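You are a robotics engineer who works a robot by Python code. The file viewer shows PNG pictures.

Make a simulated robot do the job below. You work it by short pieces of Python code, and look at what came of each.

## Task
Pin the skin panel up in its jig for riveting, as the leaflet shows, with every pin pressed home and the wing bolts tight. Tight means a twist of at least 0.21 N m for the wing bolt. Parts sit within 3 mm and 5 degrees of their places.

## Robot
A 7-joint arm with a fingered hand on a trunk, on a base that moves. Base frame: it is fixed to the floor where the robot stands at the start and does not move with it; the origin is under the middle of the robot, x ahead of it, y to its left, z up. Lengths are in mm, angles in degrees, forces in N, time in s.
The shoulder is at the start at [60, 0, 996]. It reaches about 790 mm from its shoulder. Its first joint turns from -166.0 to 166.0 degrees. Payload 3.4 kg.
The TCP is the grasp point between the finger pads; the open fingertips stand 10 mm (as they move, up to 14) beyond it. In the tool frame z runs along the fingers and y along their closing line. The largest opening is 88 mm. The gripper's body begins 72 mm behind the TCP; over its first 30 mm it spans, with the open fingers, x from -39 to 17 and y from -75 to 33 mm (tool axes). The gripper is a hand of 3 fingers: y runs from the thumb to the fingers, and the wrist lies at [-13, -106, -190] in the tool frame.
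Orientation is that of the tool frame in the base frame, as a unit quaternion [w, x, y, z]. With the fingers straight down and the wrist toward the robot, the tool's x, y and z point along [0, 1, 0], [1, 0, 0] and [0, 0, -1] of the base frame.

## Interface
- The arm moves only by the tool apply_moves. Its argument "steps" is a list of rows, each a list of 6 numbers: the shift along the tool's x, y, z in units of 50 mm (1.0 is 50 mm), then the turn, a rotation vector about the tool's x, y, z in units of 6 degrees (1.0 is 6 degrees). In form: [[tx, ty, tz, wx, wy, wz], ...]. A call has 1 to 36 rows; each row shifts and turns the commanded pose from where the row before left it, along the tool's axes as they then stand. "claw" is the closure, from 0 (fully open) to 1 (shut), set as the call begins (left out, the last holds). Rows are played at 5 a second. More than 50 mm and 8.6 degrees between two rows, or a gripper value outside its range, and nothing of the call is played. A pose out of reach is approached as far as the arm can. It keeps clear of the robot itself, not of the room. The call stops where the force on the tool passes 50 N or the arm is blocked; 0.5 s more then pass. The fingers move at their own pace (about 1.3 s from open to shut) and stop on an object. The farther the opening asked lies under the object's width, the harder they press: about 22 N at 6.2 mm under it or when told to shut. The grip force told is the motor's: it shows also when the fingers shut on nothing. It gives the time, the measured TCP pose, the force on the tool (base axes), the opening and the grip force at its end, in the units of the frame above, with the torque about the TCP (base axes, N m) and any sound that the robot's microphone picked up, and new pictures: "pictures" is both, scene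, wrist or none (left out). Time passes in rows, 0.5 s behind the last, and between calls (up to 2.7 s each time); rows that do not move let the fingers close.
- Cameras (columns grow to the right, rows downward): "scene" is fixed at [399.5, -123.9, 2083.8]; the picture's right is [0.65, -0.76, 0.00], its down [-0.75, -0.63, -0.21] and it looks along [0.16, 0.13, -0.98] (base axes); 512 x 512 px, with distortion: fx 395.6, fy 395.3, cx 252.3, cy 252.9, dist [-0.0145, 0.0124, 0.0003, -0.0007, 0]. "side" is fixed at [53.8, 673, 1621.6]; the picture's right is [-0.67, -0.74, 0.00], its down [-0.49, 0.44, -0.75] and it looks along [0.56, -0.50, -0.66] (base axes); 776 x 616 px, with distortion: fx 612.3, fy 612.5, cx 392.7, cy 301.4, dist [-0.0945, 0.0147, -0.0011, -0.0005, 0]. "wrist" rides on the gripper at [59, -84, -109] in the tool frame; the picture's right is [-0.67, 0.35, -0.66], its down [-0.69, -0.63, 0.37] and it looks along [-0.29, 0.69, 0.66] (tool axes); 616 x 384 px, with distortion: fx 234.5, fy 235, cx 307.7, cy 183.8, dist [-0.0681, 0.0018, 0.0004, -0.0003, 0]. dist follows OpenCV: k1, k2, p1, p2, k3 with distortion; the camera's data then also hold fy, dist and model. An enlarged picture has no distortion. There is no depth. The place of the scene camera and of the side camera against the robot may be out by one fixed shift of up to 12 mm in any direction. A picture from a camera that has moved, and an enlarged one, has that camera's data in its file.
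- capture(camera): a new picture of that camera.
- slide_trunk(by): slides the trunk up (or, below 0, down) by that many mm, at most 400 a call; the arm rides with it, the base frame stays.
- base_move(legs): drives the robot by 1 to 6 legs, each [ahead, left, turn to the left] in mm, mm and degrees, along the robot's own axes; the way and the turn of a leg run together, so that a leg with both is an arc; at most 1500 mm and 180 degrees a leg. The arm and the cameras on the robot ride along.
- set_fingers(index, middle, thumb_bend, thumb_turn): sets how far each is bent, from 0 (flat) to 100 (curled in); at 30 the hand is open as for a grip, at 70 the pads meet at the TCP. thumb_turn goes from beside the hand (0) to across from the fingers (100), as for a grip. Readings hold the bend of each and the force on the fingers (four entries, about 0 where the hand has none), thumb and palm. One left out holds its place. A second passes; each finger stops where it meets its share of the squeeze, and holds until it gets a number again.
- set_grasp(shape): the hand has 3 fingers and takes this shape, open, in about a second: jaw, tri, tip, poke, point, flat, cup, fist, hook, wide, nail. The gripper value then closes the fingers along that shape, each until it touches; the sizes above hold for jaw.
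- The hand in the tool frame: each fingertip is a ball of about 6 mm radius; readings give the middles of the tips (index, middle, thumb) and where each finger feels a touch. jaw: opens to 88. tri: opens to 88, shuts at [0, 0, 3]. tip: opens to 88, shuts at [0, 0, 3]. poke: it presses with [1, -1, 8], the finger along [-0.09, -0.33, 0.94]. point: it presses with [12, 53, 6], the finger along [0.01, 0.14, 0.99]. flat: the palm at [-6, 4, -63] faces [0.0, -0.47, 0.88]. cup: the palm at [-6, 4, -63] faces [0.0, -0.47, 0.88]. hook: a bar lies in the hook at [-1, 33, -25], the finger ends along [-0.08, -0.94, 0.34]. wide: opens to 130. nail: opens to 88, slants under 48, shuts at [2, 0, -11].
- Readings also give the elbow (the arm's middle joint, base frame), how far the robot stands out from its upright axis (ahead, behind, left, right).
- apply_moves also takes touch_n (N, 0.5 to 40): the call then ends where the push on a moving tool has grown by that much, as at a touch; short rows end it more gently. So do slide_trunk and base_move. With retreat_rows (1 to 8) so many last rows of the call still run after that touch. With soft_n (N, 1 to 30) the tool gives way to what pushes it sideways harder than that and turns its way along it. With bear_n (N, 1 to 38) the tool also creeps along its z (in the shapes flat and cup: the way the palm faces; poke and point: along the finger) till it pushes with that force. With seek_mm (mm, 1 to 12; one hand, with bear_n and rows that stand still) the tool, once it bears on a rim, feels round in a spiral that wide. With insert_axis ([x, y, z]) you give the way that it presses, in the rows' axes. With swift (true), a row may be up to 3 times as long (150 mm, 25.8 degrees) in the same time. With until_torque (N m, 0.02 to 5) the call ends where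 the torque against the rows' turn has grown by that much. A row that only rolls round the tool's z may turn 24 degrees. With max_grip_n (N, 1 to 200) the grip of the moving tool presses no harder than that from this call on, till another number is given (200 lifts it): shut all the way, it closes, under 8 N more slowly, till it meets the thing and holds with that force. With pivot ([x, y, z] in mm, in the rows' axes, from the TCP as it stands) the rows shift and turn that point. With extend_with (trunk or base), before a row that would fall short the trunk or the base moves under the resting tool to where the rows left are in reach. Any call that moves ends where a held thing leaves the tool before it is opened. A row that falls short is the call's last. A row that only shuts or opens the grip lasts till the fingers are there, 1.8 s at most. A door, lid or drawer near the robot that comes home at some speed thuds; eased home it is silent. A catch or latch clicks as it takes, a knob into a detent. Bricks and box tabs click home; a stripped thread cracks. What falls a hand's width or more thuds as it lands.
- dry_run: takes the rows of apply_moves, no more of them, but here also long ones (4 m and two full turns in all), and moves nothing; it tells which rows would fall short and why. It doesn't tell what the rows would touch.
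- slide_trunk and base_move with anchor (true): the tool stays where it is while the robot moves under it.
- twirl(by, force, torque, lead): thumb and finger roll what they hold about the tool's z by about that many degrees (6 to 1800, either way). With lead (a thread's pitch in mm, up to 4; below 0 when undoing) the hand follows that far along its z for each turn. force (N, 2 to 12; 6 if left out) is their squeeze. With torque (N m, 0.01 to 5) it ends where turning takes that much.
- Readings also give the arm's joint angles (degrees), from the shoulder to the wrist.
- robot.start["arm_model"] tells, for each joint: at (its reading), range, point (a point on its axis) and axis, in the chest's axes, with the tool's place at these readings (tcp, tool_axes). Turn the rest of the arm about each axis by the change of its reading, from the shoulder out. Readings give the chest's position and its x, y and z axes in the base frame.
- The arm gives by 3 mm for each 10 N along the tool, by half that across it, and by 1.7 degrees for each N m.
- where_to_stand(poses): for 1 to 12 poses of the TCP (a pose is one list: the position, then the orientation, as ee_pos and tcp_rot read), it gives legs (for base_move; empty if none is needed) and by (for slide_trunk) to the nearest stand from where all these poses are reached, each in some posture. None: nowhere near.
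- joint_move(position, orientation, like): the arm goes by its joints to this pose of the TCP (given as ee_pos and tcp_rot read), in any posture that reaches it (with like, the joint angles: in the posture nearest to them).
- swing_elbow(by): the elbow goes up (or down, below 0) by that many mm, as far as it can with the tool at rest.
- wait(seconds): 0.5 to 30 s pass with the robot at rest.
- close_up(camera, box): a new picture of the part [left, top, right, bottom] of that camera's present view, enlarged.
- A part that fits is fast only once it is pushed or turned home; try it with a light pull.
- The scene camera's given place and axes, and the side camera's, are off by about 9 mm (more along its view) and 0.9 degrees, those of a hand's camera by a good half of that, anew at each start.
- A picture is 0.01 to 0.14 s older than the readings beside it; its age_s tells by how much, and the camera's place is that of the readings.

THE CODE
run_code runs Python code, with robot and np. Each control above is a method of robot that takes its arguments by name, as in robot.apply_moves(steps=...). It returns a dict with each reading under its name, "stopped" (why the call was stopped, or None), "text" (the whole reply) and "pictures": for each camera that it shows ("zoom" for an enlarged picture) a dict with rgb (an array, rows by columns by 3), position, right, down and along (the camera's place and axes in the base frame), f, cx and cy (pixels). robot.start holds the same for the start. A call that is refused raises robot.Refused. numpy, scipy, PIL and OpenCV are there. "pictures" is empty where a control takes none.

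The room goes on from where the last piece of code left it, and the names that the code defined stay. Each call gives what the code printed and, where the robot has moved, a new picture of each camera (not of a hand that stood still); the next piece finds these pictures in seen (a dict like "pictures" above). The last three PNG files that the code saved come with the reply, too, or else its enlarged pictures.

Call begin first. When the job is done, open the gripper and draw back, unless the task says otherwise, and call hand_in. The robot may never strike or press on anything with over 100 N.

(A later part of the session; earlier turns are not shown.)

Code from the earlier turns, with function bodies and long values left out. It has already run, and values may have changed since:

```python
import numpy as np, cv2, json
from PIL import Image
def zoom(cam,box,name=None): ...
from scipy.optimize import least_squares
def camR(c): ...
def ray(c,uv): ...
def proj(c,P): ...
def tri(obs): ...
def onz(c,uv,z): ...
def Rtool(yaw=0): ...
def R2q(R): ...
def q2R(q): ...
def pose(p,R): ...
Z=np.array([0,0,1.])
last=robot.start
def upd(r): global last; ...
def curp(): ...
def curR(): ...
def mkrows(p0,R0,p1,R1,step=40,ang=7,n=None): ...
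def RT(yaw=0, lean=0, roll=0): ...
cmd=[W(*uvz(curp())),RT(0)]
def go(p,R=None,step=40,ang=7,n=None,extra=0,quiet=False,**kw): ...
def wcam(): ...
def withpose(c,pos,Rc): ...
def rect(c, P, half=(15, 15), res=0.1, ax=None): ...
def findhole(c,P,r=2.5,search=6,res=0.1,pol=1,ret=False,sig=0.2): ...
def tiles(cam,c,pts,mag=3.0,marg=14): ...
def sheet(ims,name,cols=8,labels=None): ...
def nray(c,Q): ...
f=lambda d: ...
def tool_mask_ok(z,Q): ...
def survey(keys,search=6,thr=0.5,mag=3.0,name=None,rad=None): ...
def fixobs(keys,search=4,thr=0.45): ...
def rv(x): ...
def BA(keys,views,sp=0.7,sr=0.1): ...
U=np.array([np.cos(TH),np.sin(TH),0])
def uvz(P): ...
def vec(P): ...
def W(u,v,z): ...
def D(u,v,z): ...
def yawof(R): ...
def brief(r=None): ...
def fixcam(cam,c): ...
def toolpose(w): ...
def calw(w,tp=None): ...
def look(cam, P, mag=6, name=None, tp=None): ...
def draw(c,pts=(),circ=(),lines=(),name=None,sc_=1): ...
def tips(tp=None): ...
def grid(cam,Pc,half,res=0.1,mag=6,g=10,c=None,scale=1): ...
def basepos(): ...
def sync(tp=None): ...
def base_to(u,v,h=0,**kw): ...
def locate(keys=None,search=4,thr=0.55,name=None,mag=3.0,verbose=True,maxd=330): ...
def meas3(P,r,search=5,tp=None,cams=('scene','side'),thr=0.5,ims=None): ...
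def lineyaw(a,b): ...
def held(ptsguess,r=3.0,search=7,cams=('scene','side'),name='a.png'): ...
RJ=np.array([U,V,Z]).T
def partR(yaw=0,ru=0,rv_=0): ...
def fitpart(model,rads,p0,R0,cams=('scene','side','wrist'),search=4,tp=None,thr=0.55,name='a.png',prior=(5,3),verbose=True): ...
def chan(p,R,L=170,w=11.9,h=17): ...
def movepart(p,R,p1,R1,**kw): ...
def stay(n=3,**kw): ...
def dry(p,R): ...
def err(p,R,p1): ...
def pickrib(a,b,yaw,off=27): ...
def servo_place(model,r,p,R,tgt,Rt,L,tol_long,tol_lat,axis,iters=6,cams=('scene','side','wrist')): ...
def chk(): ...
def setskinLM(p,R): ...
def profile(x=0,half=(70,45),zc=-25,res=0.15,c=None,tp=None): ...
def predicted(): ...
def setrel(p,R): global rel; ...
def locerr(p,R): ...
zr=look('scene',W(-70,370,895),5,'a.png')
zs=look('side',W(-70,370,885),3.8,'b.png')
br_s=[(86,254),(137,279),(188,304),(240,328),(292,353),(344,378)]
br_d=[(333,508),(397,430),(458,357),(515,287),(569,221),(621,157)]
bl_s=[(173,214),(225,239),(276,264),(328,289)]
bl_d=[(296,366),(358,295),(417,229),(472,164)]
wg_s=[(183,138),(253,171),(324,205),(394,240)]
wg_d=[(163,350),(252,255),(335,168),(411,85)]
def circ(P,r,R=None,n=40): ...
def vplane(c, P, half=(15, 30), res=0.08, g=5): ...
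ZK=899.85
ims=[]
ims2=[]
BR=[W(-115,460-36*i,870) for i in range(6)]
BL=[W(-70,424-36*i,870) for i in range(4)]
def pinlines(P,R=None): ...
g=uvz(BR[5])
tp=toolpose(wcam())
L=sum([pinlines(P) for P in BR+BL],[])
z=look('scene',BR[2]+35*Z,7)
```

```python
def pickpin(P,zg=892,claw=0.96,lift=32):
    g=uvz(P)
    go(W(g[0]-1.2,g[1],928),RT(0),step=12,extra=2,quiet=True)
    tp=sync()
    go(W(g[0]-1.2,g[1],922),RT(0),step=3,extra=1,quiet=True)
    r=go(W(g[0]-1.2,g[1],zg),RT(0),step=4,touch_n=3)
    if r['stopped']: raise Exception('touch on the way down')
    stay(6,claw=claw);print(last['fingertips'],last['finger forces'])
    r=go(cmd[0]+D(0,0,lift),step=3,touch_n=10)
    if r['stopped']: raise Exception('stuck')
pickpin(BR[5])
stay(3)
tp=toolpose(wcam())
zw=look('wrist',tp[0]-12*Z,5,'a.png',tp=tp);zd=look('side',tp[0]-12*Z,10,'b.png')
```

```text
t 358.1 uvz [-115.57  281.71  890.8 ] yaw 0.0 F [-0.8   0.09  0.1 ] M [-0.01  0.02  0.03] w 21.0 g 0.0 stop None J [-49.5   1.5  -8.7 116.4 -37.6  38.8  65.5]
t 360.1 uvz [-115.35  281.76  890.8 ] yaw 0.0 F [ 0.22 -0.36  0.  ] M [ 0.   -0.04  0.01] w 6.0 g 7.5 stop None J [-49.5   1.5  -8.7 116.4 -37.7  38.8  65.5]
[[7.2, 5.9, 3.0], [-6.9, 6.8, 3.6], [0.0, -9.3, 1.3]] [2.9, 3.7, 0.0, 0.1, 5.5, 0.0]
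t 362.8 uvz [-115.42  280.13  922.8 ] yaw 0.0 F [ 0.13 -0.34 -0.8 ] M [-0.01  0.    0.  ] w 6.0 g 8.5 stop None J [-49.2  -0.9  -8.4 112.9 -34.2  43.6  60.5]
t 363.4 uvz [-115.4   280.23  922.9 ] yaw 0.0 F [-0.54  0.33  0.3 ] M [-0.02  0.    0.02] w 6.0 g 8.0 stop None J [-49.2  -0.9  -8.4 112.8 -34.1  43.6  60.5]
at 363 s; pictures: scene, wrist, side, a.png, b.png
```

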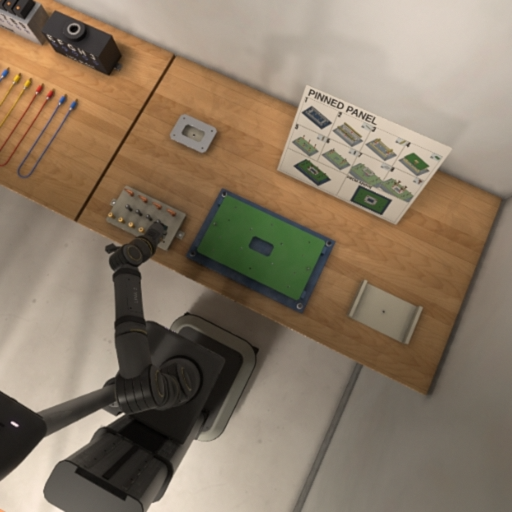

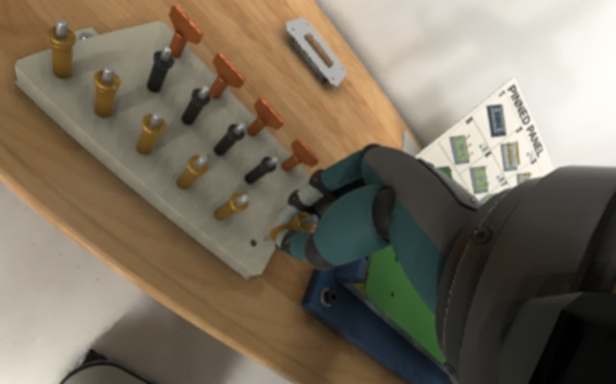

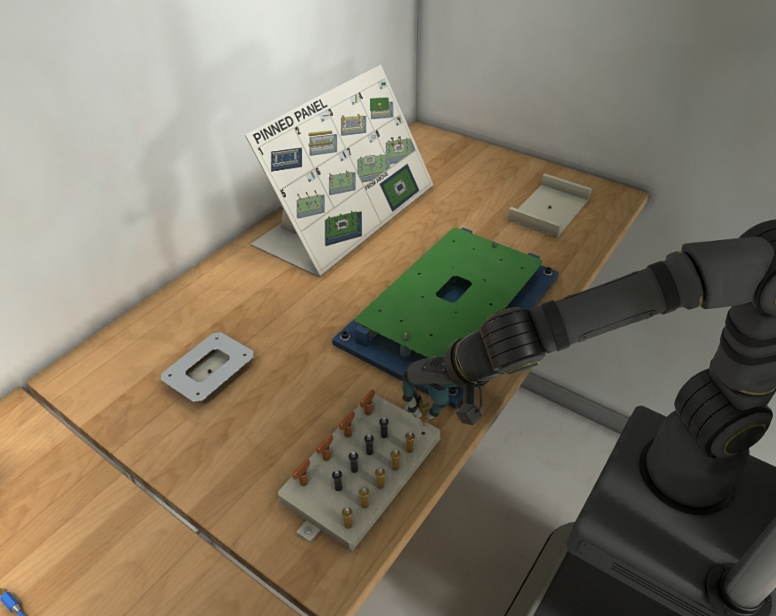

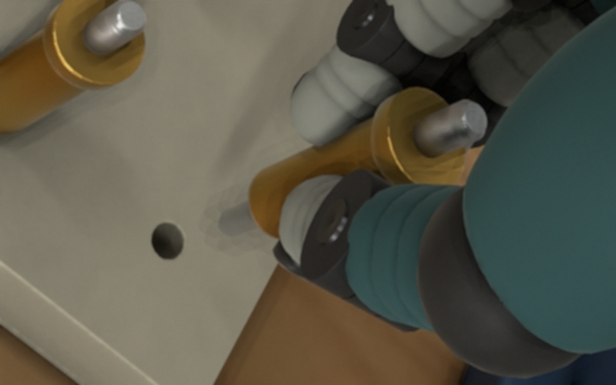

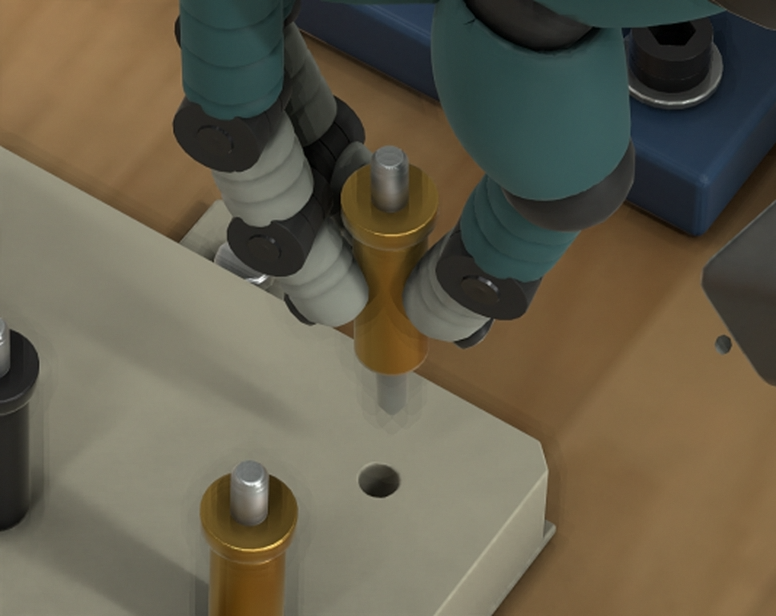

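```python
_findhole0=findhole
def findhole(c,P,r=2.5,search=6,res=0.1,pol=1,ret=False,sig=0.2):
    if abs(r-2.7)<1e-6:   # skin holes: use greenness
        key='_green'
        if key not in c:
            f=c['rgb'].astype(np.float32);gr=np.clip((f[...,1]-0.5*(f[...,0]+f[...,2]))*3+10,0,255).astype(np.uint8)
            c[key]=np.dstack([gr]*3)
        d=dict(c);d['rgb']=c[key]
        return _findhole0(d,P,r,search,res,pol,ret,sig)
    return _findhole0(c,P,r,search,res,pol,ret,sig)
stay(4,claw=1.0)
go(cmd[0]+D(0,0,55),step=20)
H_=W(75,-125,ZK)
go(W(73.8,-125,975),RT(0),step=35)
go(W(73.8,-125,943),RT(0),step=10,extra=3)
tp=locate(name='c.png');print(last['fingertips'],last['finger forces'])
zw=look('wrist',tp[0]-15*Z,5,'a.png',tp=tp);zd=look('side',tp[0]-15*Z,10,'b.png')
```

```text
t 364.9 uvz [-115.4   280.23  922.9 ] yaw 0.0 F [ 0.33  0.54 -0.9 ] M [-0.02 -0.01 -0.01] w 0.2 g 19.2 stop None J [-49.2  -0.9  -8.4 112.8 -34.1  43.6  60.5]
t 366.9 uvz [-115.13  281.81  976.9 ] yaw 0.0 F [-0.98 -1.11  0.3 ] M [-0.01 -0.02  0.  ] w 0.2 g 21.7 stop None J [-48.9  -2.9  -7.9 104.9 -29.8  52.2  53.7]
t 370.8 uvz [  73.26 -124.61  970.7 ] yaw -0.1 F [ 0.21 -0.87  0.  ] M [ 0.03 -0.01  0.03] w 0.2 g 21.8 stop None J [  3.3  35.1 -33.7  60.6  41.   58.7 -38.8]
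t 372.3 uvz [  73.5  -124.46  940.9 ] yaw -0.1 F [1.25 0.53 0.  ] M [ 0.02  0.03 -0.01] w 0.2 g 22.2 stop None J [  2.9  34.7 -32.3  66.8  41.9  53.3 -42. ]
locate n 5 uvz [  72.61 -124.98  940.22] yaw -0.11 corr [-0.75 -0.27 -0.87] [-0.19  0.41  0.38] maxres 0.6
[[6.2, -1.9, 1.1], [-6.5, 1.7, 2.1], [0.3, 3.0, -1.0]] [3.1, 3.9, 0.1, 0.0, 0.0, 0.0]
at 372 s; pictures: scene, wrist, side, c.png, a.png, b.png
```

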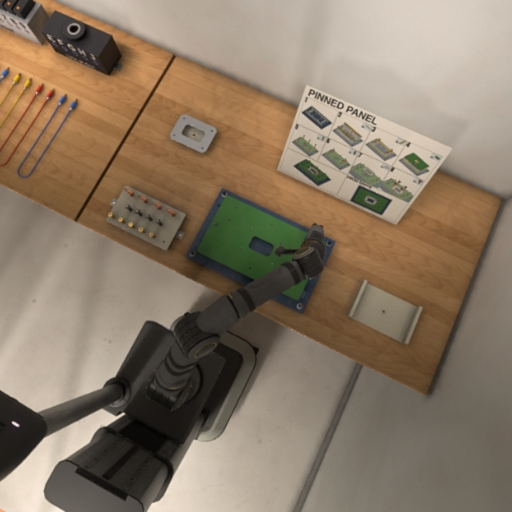

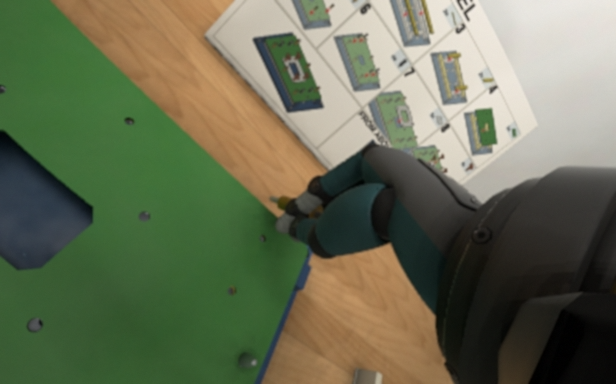

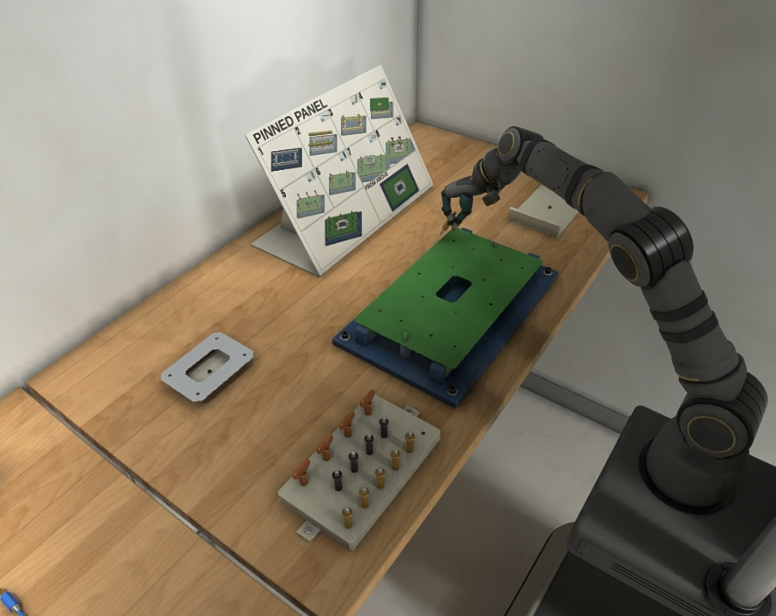

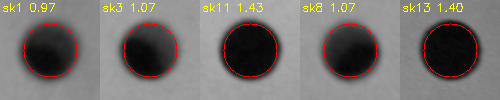

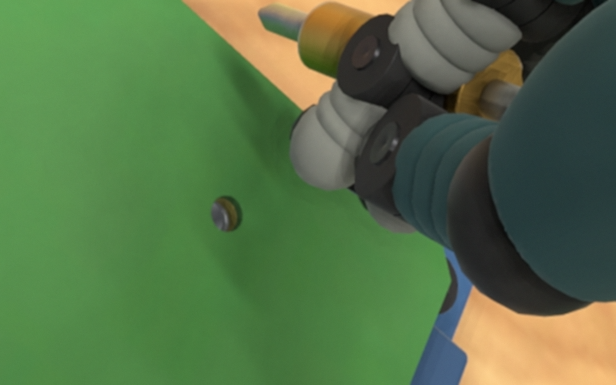

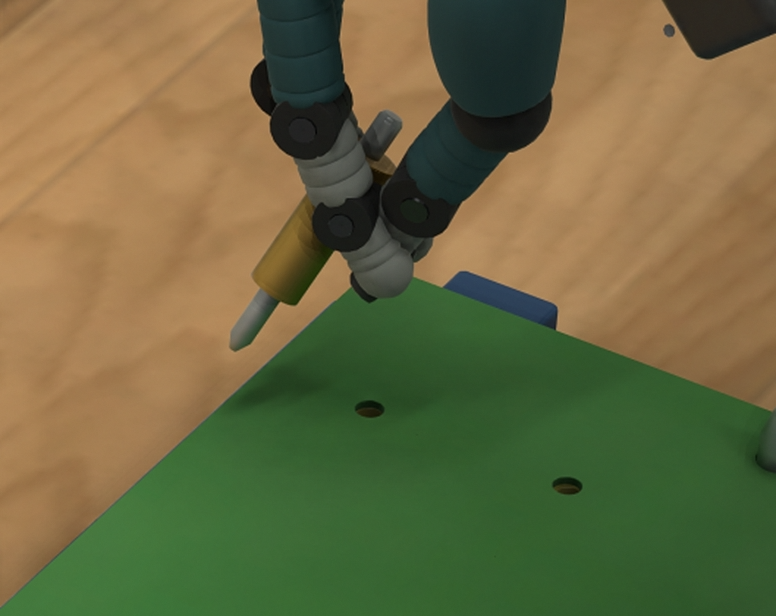

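```python
def frame_from(a):
    a=a/np.linalg.norm(a);x=U-a*(U@a);x/=np.linalg.norm(x);return np.array([x,np.cross(a,x),a]).T
PIN=dict(Ls=14.0,rs=2.3,cone=3.0,rt=0.9)
def pin_samples(c,B,a,kind='pin',M=None):
    # contour samples (local coords, outward local normal hint) of a pin with body bottom B and axis a (up)
    M=M or PIN
    d=c['position']-B;d=d-a*(d@a);e1=d/np.linalg.norm(d);e2=np.cross(a,e1)
    view=(c['position']-B)/np.linalg.norm(c['position']-B);el=np.arcsin(view@a);te=np.tan(el)
    S=[]
    def side(r0,h0,r1,h1,n,tag):
        for t in np.linspace(0,1,n):
            for s in (1,-1):
                S.append((0,s*(r0+(r1-r0)*t),h0+(h1-h0)*t,0,s*(h1-h0),-(r1-r0),tag))
    def arc(r,h,a0,a1,n,tag):
        for t in np.radians(np.linspace(a0,a1,n)): S.append((r*np.cos(t),r*np.sin(t),h,-np.sin(t),np.cos(t),0,tag+'*'))
    Ls,rs=M['Ls'],M['rs']
    top=-5.2*te-0.5 if kind=='pin' else -5.7*te-0.5
    if top>-Ls+M['cone']: side(rs,-Ls+M['cone'],rs,top,8,'stem')
    side(M['rt']+0.2,-Ls+0.5,rs-0.2,-Ls+M['cone']-0.5,3,'stem')
    if kind=='pin':
        side(5.5,0.5,5.5,26-4*te,14,'body');arc(5.5,0,-80,80,12,'body')
        arc(7,32,-180,180,24,'collar');side(2.7,35,2.7,40,5,'plunger')
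    else:
        side(6,0.5,6,16,12,'body');arc(6,0,-80,80,12,'body')
    return S,e1,e2
def pin_pts(c,B,a,S):
    d=c['position']-B;d=d-a*(d@a);e1=d/np.linalg.norm(d);e2=np.cross(a,e1)
    A=np.array([s[:3] for s in S],float)
    return B+A[:,:1]*e1+A[:,1:2]*e2+A[:,2:3]*a,e1,e2
def pin_normals(c,B,a,S):
    P,e1,e2=pin_pts(c,B,a,S);uv=proj(c,P);N=[]
    for s,p_,q in zip(S,P,uv):
        if s[6].endswith('*'): t=s[3]*e1+s[4]*e2
        else: t=np.sign(s[1])*(-s[5])*e2+abs(s[4])*a
        t2=proj(c,p_+0.1*t/np.linalg.norm(t))[0]-q;n=np.array([-t2[1],t2[0]]);N.append(n/np.linalg.norm(n))
    return uv,np.array(N)
def fitpin(cs,B0,a0,kind='pin',M=None,ranges=(1.6,0.9,0.5,0.35),name=None,pri=(3,6),tags=None):
    B,a=np.array(B0,float),a0/np.linalg.norm(a0);F=frame_from(a)
    ims=[cv2.GaussianBlur(np.sqrt(c['rgb'].astype(np.float32)),(0,0),1.0) for c in cs]
    x=np.zeros(5);B00=B.copy()
    def un(x):
        aa=F@np.array([x[3]/1000,x[4]/1000,1]);return B00+x[:3],aa/np.linalg.norm(aa)
    for rg in ranges:
      for rep in range(2):
        B,a=un(x);data=[]
        for c,im in zip(cs,ims):
            S,_,_=pin_samples(c,B,a,kind,M)
            if tags: S=[s for s in S if s[6].rstrip('*') in tags]
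            uv,N=pin_normals(c,B,a,S);pm=c['f']/((B-c['position'])@c['along'])
            k=int(np.ceil(rg*pm))+1;ts=np.arange(-k-1,k+1.01,0.5)
            X=(uv[:,0:1]+N[:,0:1]*ts).astype(np.float32);Y=(uv[:,1:2]+N[:,1:2]*ts).astype(np.float32)
            pr=cv2.remap(im,X,Y,cv2.INTER_LINEAR,borderMode=cv2.BORDER_REPLICATE)
            G=np.linalg.norm(pr[:,4:]-pr[:,:-4],axis=2);tt=ts[2:-2]
            j=(G*np.exp(-0.5*(tt/(k*0.9))**2)).argmax(1);gm=G[np.arange(len(j)),j]
            H,Wd=im.shape[:2]
            ok=(gm>0.35)&(j>0)&(j<len(tt)-1)&(uv[:,0]>3)&(uv[:,0]<Wd-3)&(uv[:,1]>3)&(uv[:,1]<H-3)
            tgt=uv+N*tt[j][:,None]
            w=np.minimum(gm/1.0,1)**0.5*np.array([1.6 if s[6]=='stem' else 1 for s in S])
            data.append((c,[s for s,o in zip(S,ok) if o],tgt[ok],N[ok],w[ok],pm))
        def res(x):
            B,a=un(x);out=[]
            for c,S,tg,N,w,pm in data:
                if len(S): out.append(((proj(c,pin_pts(c,B,a,S)[0])-tg)*N).sum(1)/pm*w/(rg/4))
            out.append(x[:3]/pri[0]);out.append(np.degrees(x[3:]/1000)/pri[1])
            return np.concatenate(out)
        s=least_squares(res,x,loss='cauchy',x_scale=[1,1,1,20,20]);x=s.x
    B,a=un(x)
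    inl=[];outs=[]
    for c,S,tg,N,w,pm in data:
        e=((proj(c,pin_pts(c,B,a,S)[0])-tg)*N).sum(1)/pm if len(S) else np.zeros(0);inl.append(int((np.abs(e)<0.15).sum()))
        im=np.ascontiguousarray(c['rgb'].copy());Sa,_,_=pin_samples(c,B,a,kind,M)
        for q in proj(c,pin_pts(c,B,a,Sa)[0]): cv2.circle(im,tuple(np.round(q*16).astype(int)),14,(0,255,255),-1,cv2.LINE_AA,4)
        outs.append(im)
    if name: sheet(outs,name,len(outs))
    return B,a,inl,outs
tip,e=tri([(zw,(260,12)),(zd,(233,349))]);print(uvz(tip),e)
col,e=tri([(zw,(492,92)),(zd,(373,146))]);print(uvz(col),e,np.linalg.norm(col-tip))
a0=(col-tip)/np.linalg.norm(col-tip);print(vec(a0))
zw=look('wrist',(tip+col)/2,6,tp=tp)
B,a,inl,_=fitpin([zw,zd],col-32*a0,a0,name='a.png');print(uvz(B),vec(a),inl,(B-tip)@a)
```

```text
[  95.94 -105.92  917.4 ] [0.07, 0.07]
[  78.32 -124.87  961.19] [0.05, 0.05] 50.856490801792695
[-0.35 -0.37  0.86]
[  91.77 -113.07  929.08] [-0.29 -0.52  0.8 ] [40, 61] 14.302333198503764
at 372 s; pictures: a.png
```

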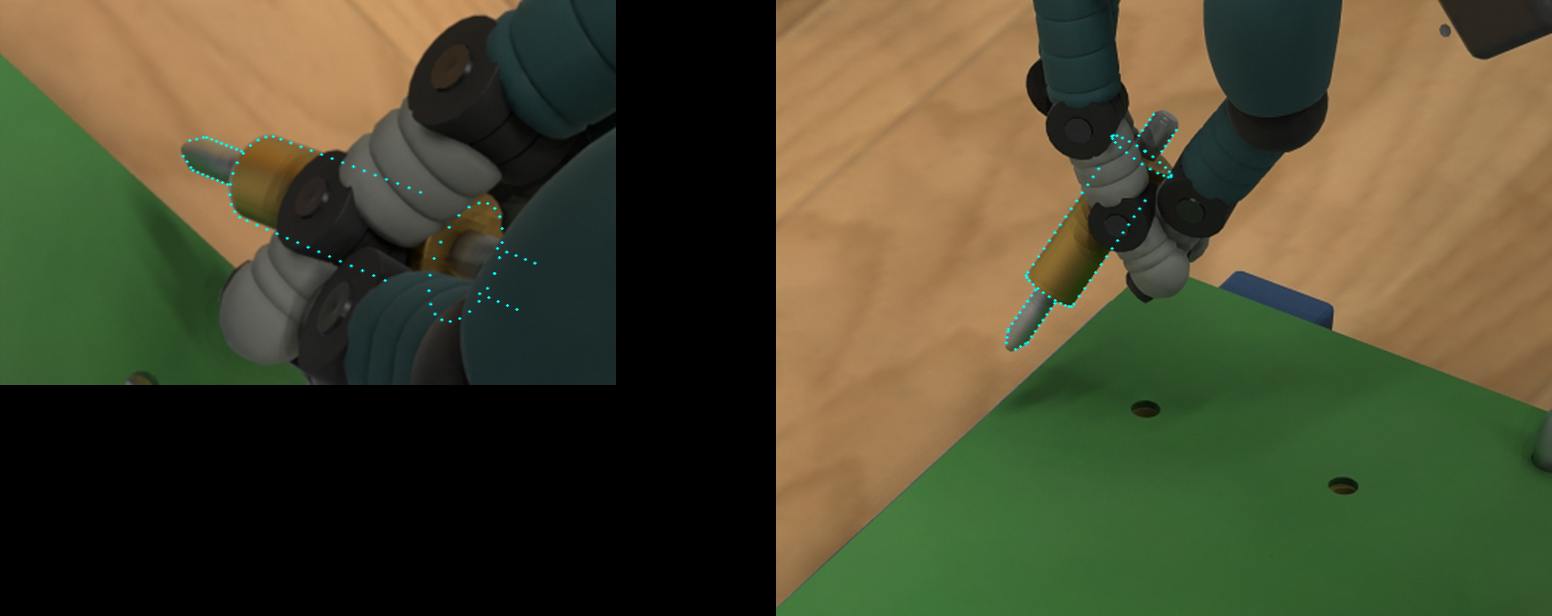

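```python
Pm=W(85,-117,940)
z1=look('side',Pm,16);z2=look('wrist',Pm,8,tp=tp);z3=look('scene',Pm,12)
Image.fromarray(z1['rgb']).save('a.png');Image.fromarray(cv2.resize(z2['rgb'],None,fx=1.5,fy=1.5,interpolation=cv2.INTER_CUBIC)).save('b.png');Image.fromarray(z3['rgb']).save('c.png')
```

```text
at 372 s; pictures: a.png, b.png, c.png
```

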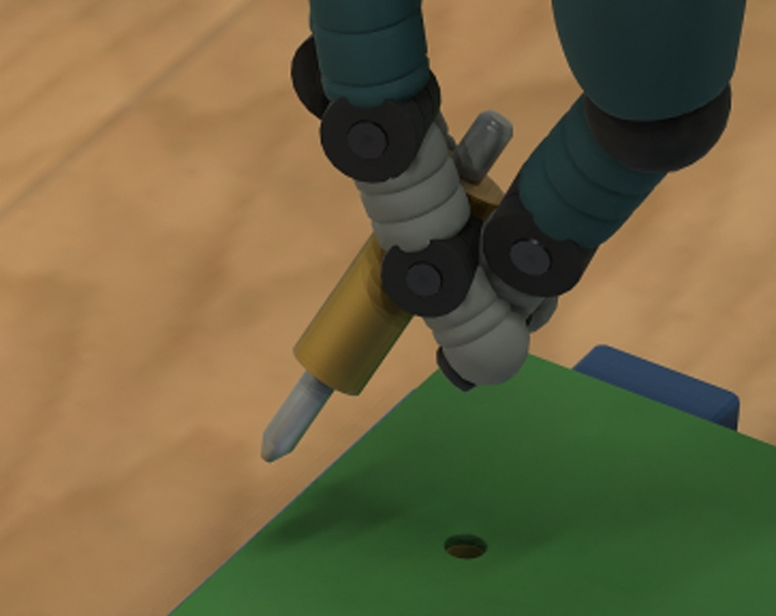

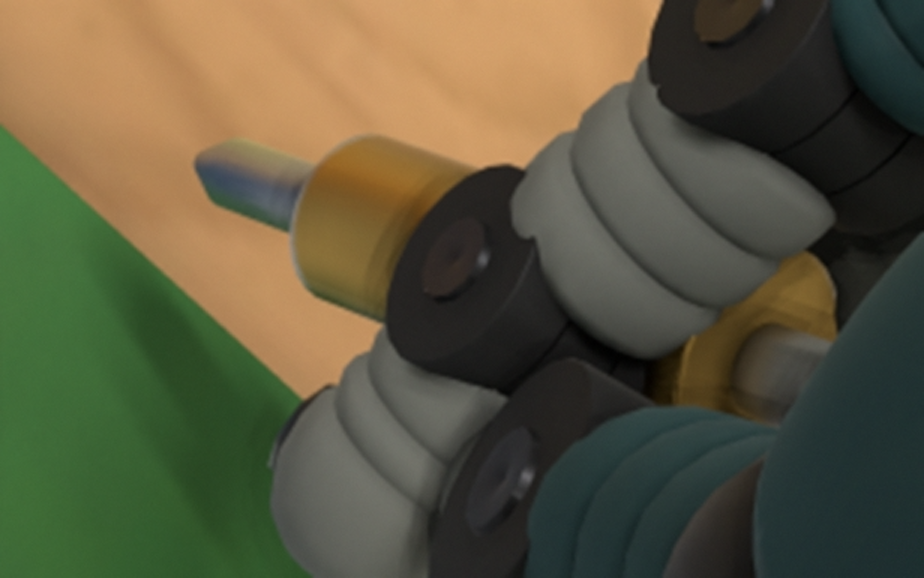

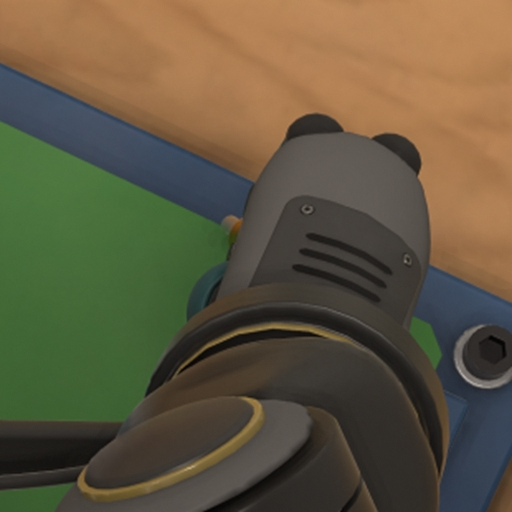

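```python
tip,e=tri([(z1,(267,459)),(z2,(199/1.5,164/1.5))]);print(uvz(tip),e,proj(z3,tip))
col,e=tri([(z1,(467,176)),(z2,(765/1.5,372/1.5))]);print(uvz(col),e,np.linalg.norm(col-tip))
a0=(col-tip)/np.linalg.norm(col-tip);print(vec(a0))
for Ls in (14,15,16):
    M=dict(PIN);M['Ls']=Ls
    B,a,inl,_=fitpin([z1,z2],tip+Ls*a0,a0,M=M,name='abc'[Ls-14]+'.png',ranges=(0.9,0.5,0.35),pri=(2,3));print(Ls,uvz(B),vec(a),inl,uvz(B-Ls*a))
```

```text
[  95.91 -106.09  917.25] [0.01, 0.01] [[221.87 221.56]]
[  80.31 -127.36  957.52] [0.42, 0.42] 48.14143183052482
[-0.32 -0.44  0.84]
14 [  91.5  -112.8   929.54] [-0.31 -0.48  0.82] [61, 34] [  95.8  -106.14  918.  ]
15 [  91.49 -112.92  929.65] [-0.31 -0.46  0.83] [69, 44] [  96.18 -105.98  917.21]
16 [  90.97 -112.98  930.69] [-0.32 -0.44  0.84] [60, 47] [  96.09 -105.91  917.29]
at 372 s; pictures: a.png, b.png, c.png
```

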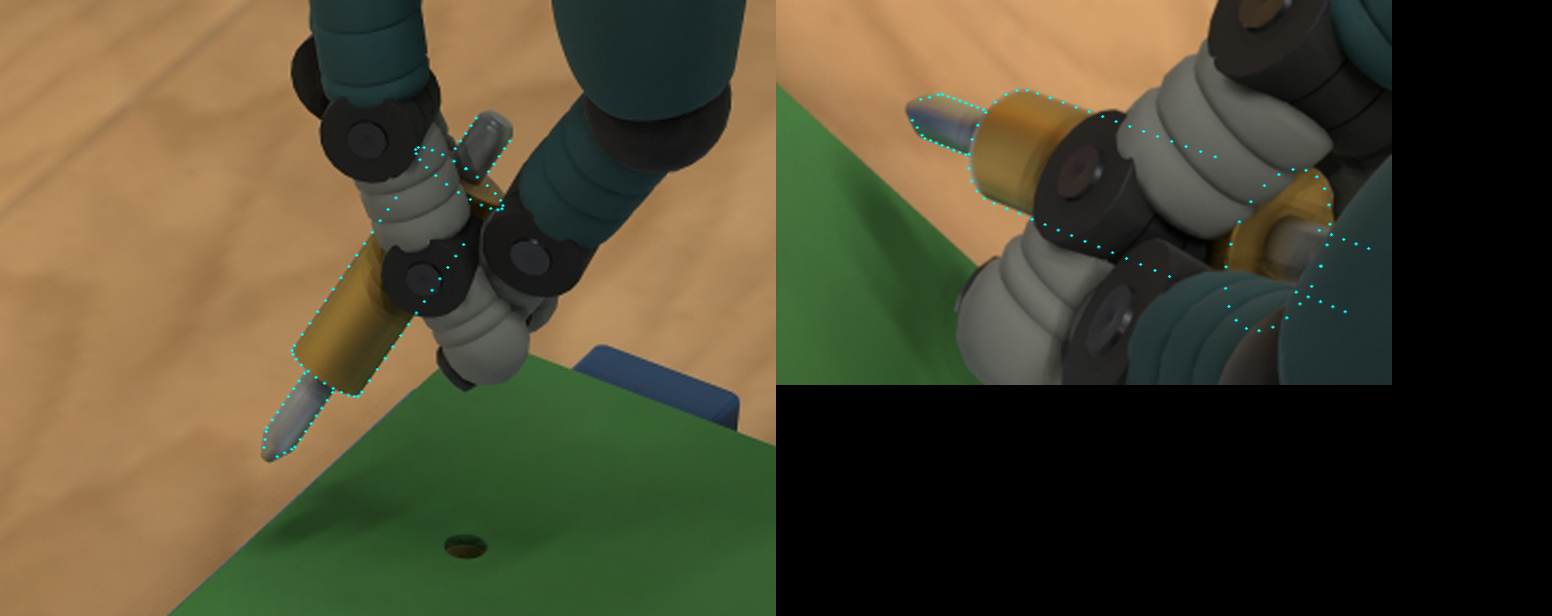

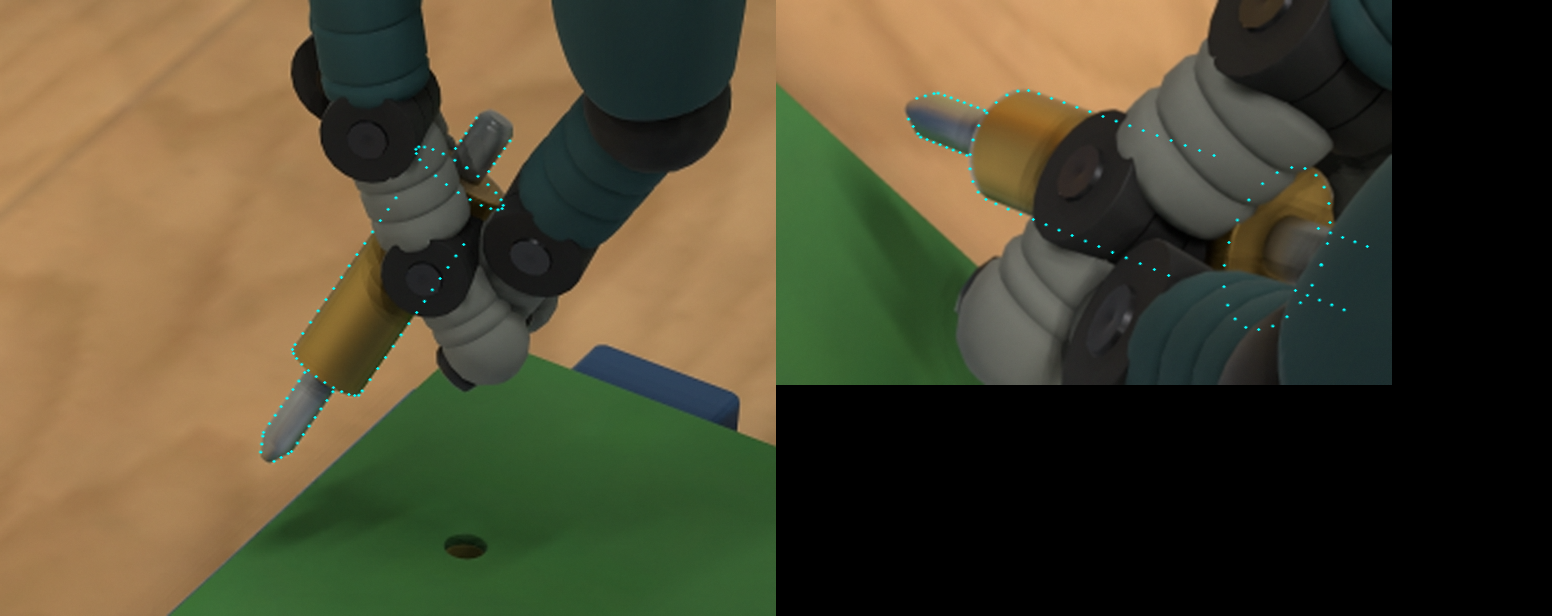

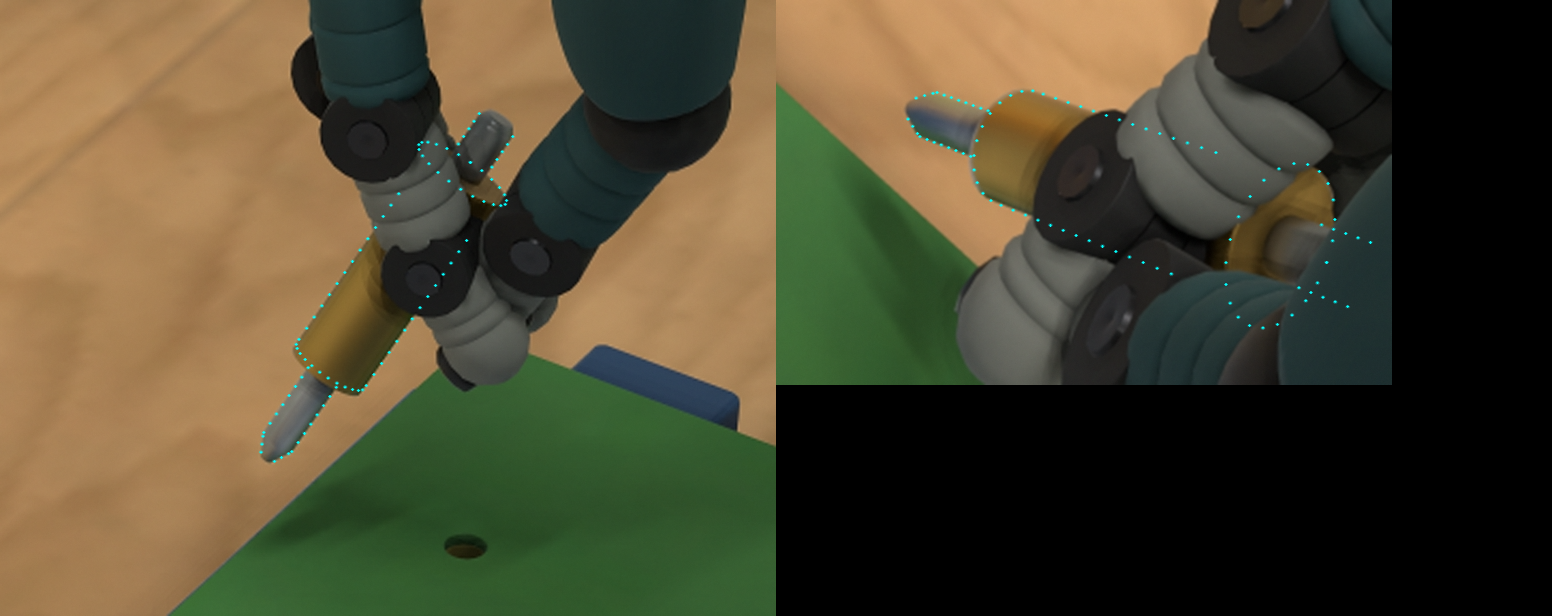

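```python
PIN['Ls']=15.0;PIN['rs']=2.35
B,a,inl,_=fitpin([z1,z2],tip+15*a0,a0,ranges=(0.9,0.5,0.35),pri=(2,3))
def rot_to(a,b=Z):
    k=np.cross(a,b);s=np.linalg.norm(k)
    return np.eye(3) if s<1e-9 else rv(k/s*np.arctan2(s,a@b))
def movepin(B,a,B1,a1=Z,dyaw=0,**kw):
    dR=rv(Z*np.radians(dyaw))@rot_to(a,a1)
    return go(B1+dR@(cmd[0]-B),dR@cmd[1],**kw)
dR=rv(Z*np.radians(-25))@rot_to(a)
Bt=W(75,-125,ZK+15+8)
print(dry(Bt+dR@(cmd[0]-B),dR@cmd[1]))
movepin(B,a,Bt,dyaw=-25,step=3,ang=2.5,extra=3)
print(last['finger forces'])
tp=locate()
z1=look('side',Bt+10*Z,12);z2=look('wrist',Bt+10*Z,6,tp=tp)
B,a,inl,_=fitpin([z1,z2],Bt,Z,name='a.png');print(uvz(B),vec(a),inl,uvz(B-15*a))
```

```text
every row is in reach
fingertips at the last pose, as now bent (base frame): [[696.0, -70.0, 939.0], [698.0, -82.0, 943.0], [701.0, -75.0, 942.0]]
t 376.5 uvz [  61.16 -123.21  941.6 ] yaw -29.1 F [-0.31 -0.03  0.2 ] M [0.02 0.01 0.  ] w 0.2 g 21.7 stop None J [  4.9  66.5 -48.3   8.1  18.2  92.9  -1.3]
[3.6, 3.6, 0.0, 0.1, 0.1, 0.0]
locate n 6 uvz [  61.77 -123.13  941.52] yaw -28.91 corr [ 0.13 -0.01 -0.27] [ 1.52 -0.48  1.64] maxres 0.8
[  76.52 -124.82  920.97] [-0.   -0.05  1.  ] [30, 48] [  76.54 -124.15  905.99]
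at 377 s; pictures: scene, wrist, side, a.png
```

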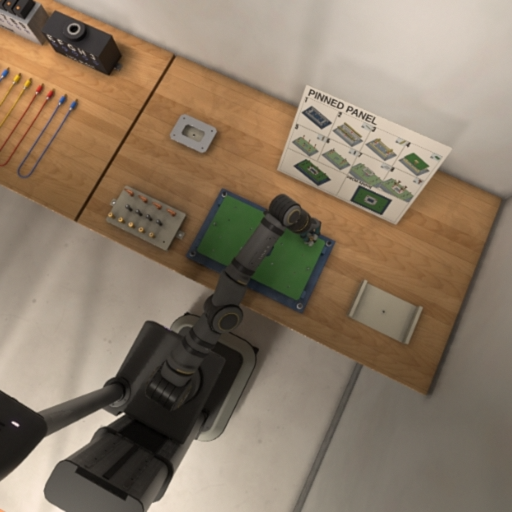

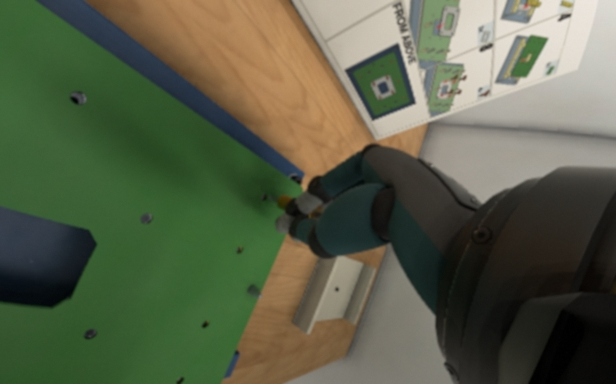

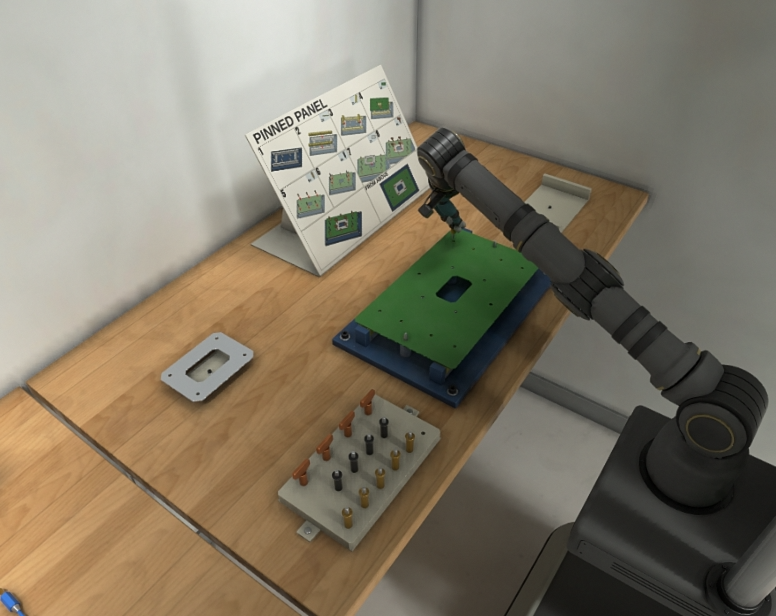

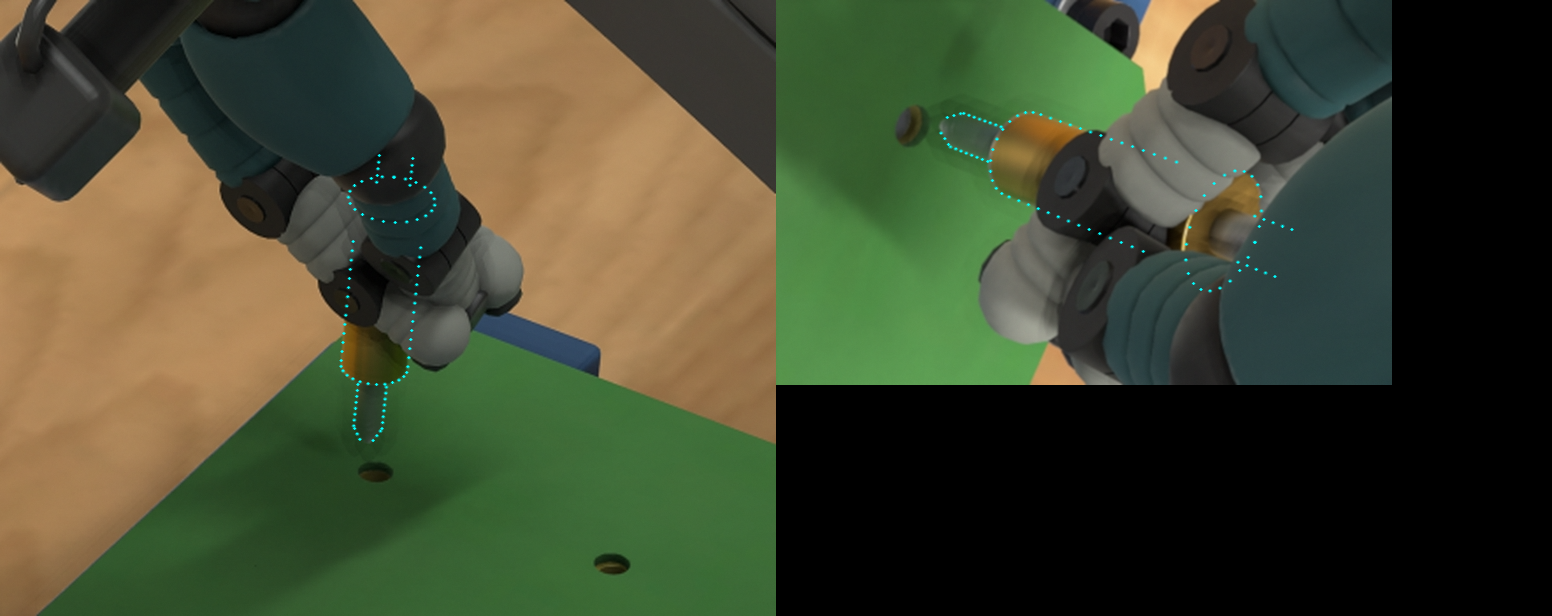

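```python
def carry(c,wold,wnew):
    dR=camR(wnew)@camR(wold).T
    return withpose(c,wnew['position']+dR@(c['position']-wold['position']),dR@camR(c))
zo=carry(zd,zw,z2)
B,a,inl,_=fitpin([z1,z2,zo],B,Z,name='a.png',ranges=(0.9,0.5,0.35));print(uvz(B),vec(a),inl,uvz(B-15*a))
Bt=W(75,-125,ZK+15+2)
movepin(B,a,Bt,step=2,ang=1,extra=3)
tp=locate()
z1n=look('side',Bt+10*Z,12);z2n=look('wrist',Bt+10*Z,6,tp=tp)
B,a,inl,_=fitpin([z1n,z2n,carry(zd,zw,z2n)],Bt,Z,name='b.png');print(uvz(B),vec(a),inl,uvz(B-15*a))
```

```text
[  76.21 -123.84  921.81] [-0.01 -0.03  1.  ] [28, 34, 57] [  76.37 -123.45  906.82]
t 377.8 uvz [  61.34 -122.43  935.7 ] yaw -29.6 F [-0.58 -0.28 -0.3 ] M [-0.01  0.01  0.  ] w 0.2 g 21.7 stop None J [ -3.   61.3 -51.3  24.4  16.6  85.5  -3.1]
locate n 6 uvz [  60.82 -122.92  937.06] yaw -29.42 corr [-0.64 -0.6   0.48] [1.77 0.13 1.85] maxres 0.9
[  75.13 -123.87  917.44] [-0.   -0.01  1.  ] [30, 28, 61] [  75.17 -123.7   902.44]
at 378 s; pictures: scene, wrist, side
```

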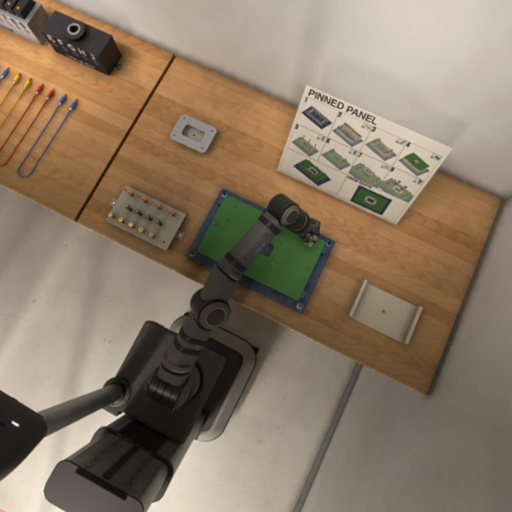

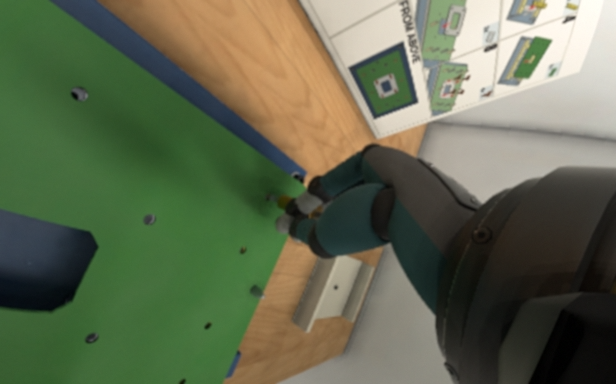

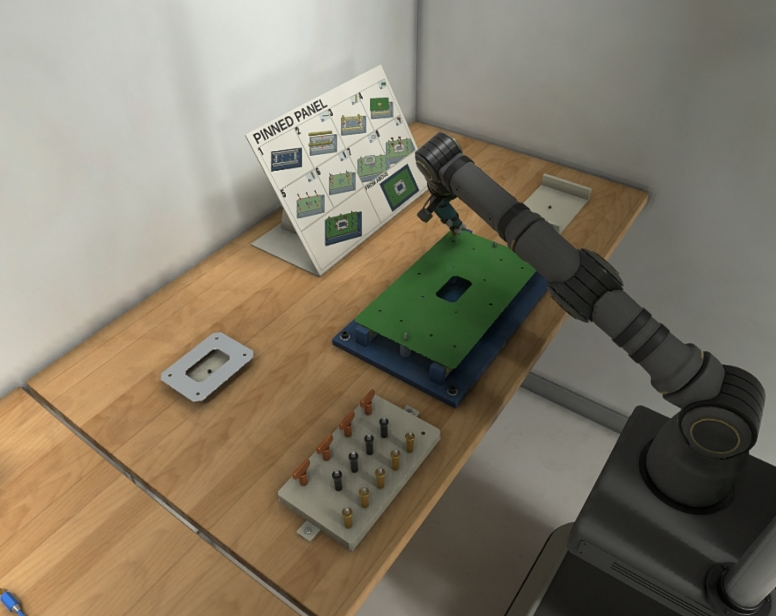

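```python
import re
def sounds(r=None):
    r=r or last
    return {k:v for k,v in r.items() if 'sound' in k.lower() or 'heard' in k.lower() or 'microphone' in k.lower()} or [l for l in r['text'].split('\n') if re.search('click|thud|crack|sound|heard',l)]
movepin(B,a,W(75,-125.2,ZK+15+1.5),a1=a,n=1,extra=2)
z0=uvz(curp())[2]
r=go(cmd[0]-D(0,0,14),step=1,touch_n=3);print(sounds(),uvz(curp())[2]-z0,last['finger forces'])
tp=locate()
z1n=look('side',Bt,12);z2n=look('wrist',Bt,6,tp=tp)
sheet([z1n['rgb'],z2n['rgb']],'a.png',2)
```

```text
t 378.5 uvz [  62.68 -124.18  934.  ] yaw -29.6 F [-0.17  0.14  0.1 ] M [ 0.01 -0.    0.05] w 0.2 g 22.5 stop None J [ -2.9  61.4 -51.2  24.6  16.6  85.2  -3.2]
t 380.9 uvz [  61.17 -124.03  929.2 ] yaw -29.6 F [-0.22 -0.05  0.8 ] M [-0.    0.03  0.01] w 0.2 g 22.7 stop stopped in row 9: the force on the tool changed by as much as was asked; the commanded pose now lies on the row's line, as far along as the tool got J [ -4.8  60.3 -51.4  28.9  16.   82.9  -3.3]
[] -4.7999999999999545 [2.3, 2.4, 0.0, 0.1, 0.0, 0.0]
locate n 5 uvz [  60.68 -124.39  929.74] yaw -29.40 corr [-0.69  0.02 -0.15] [ 1.81 -0.44  1.68] maxres 0.9
at 381 s; pictures: scene, wrist, side, a.png
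```

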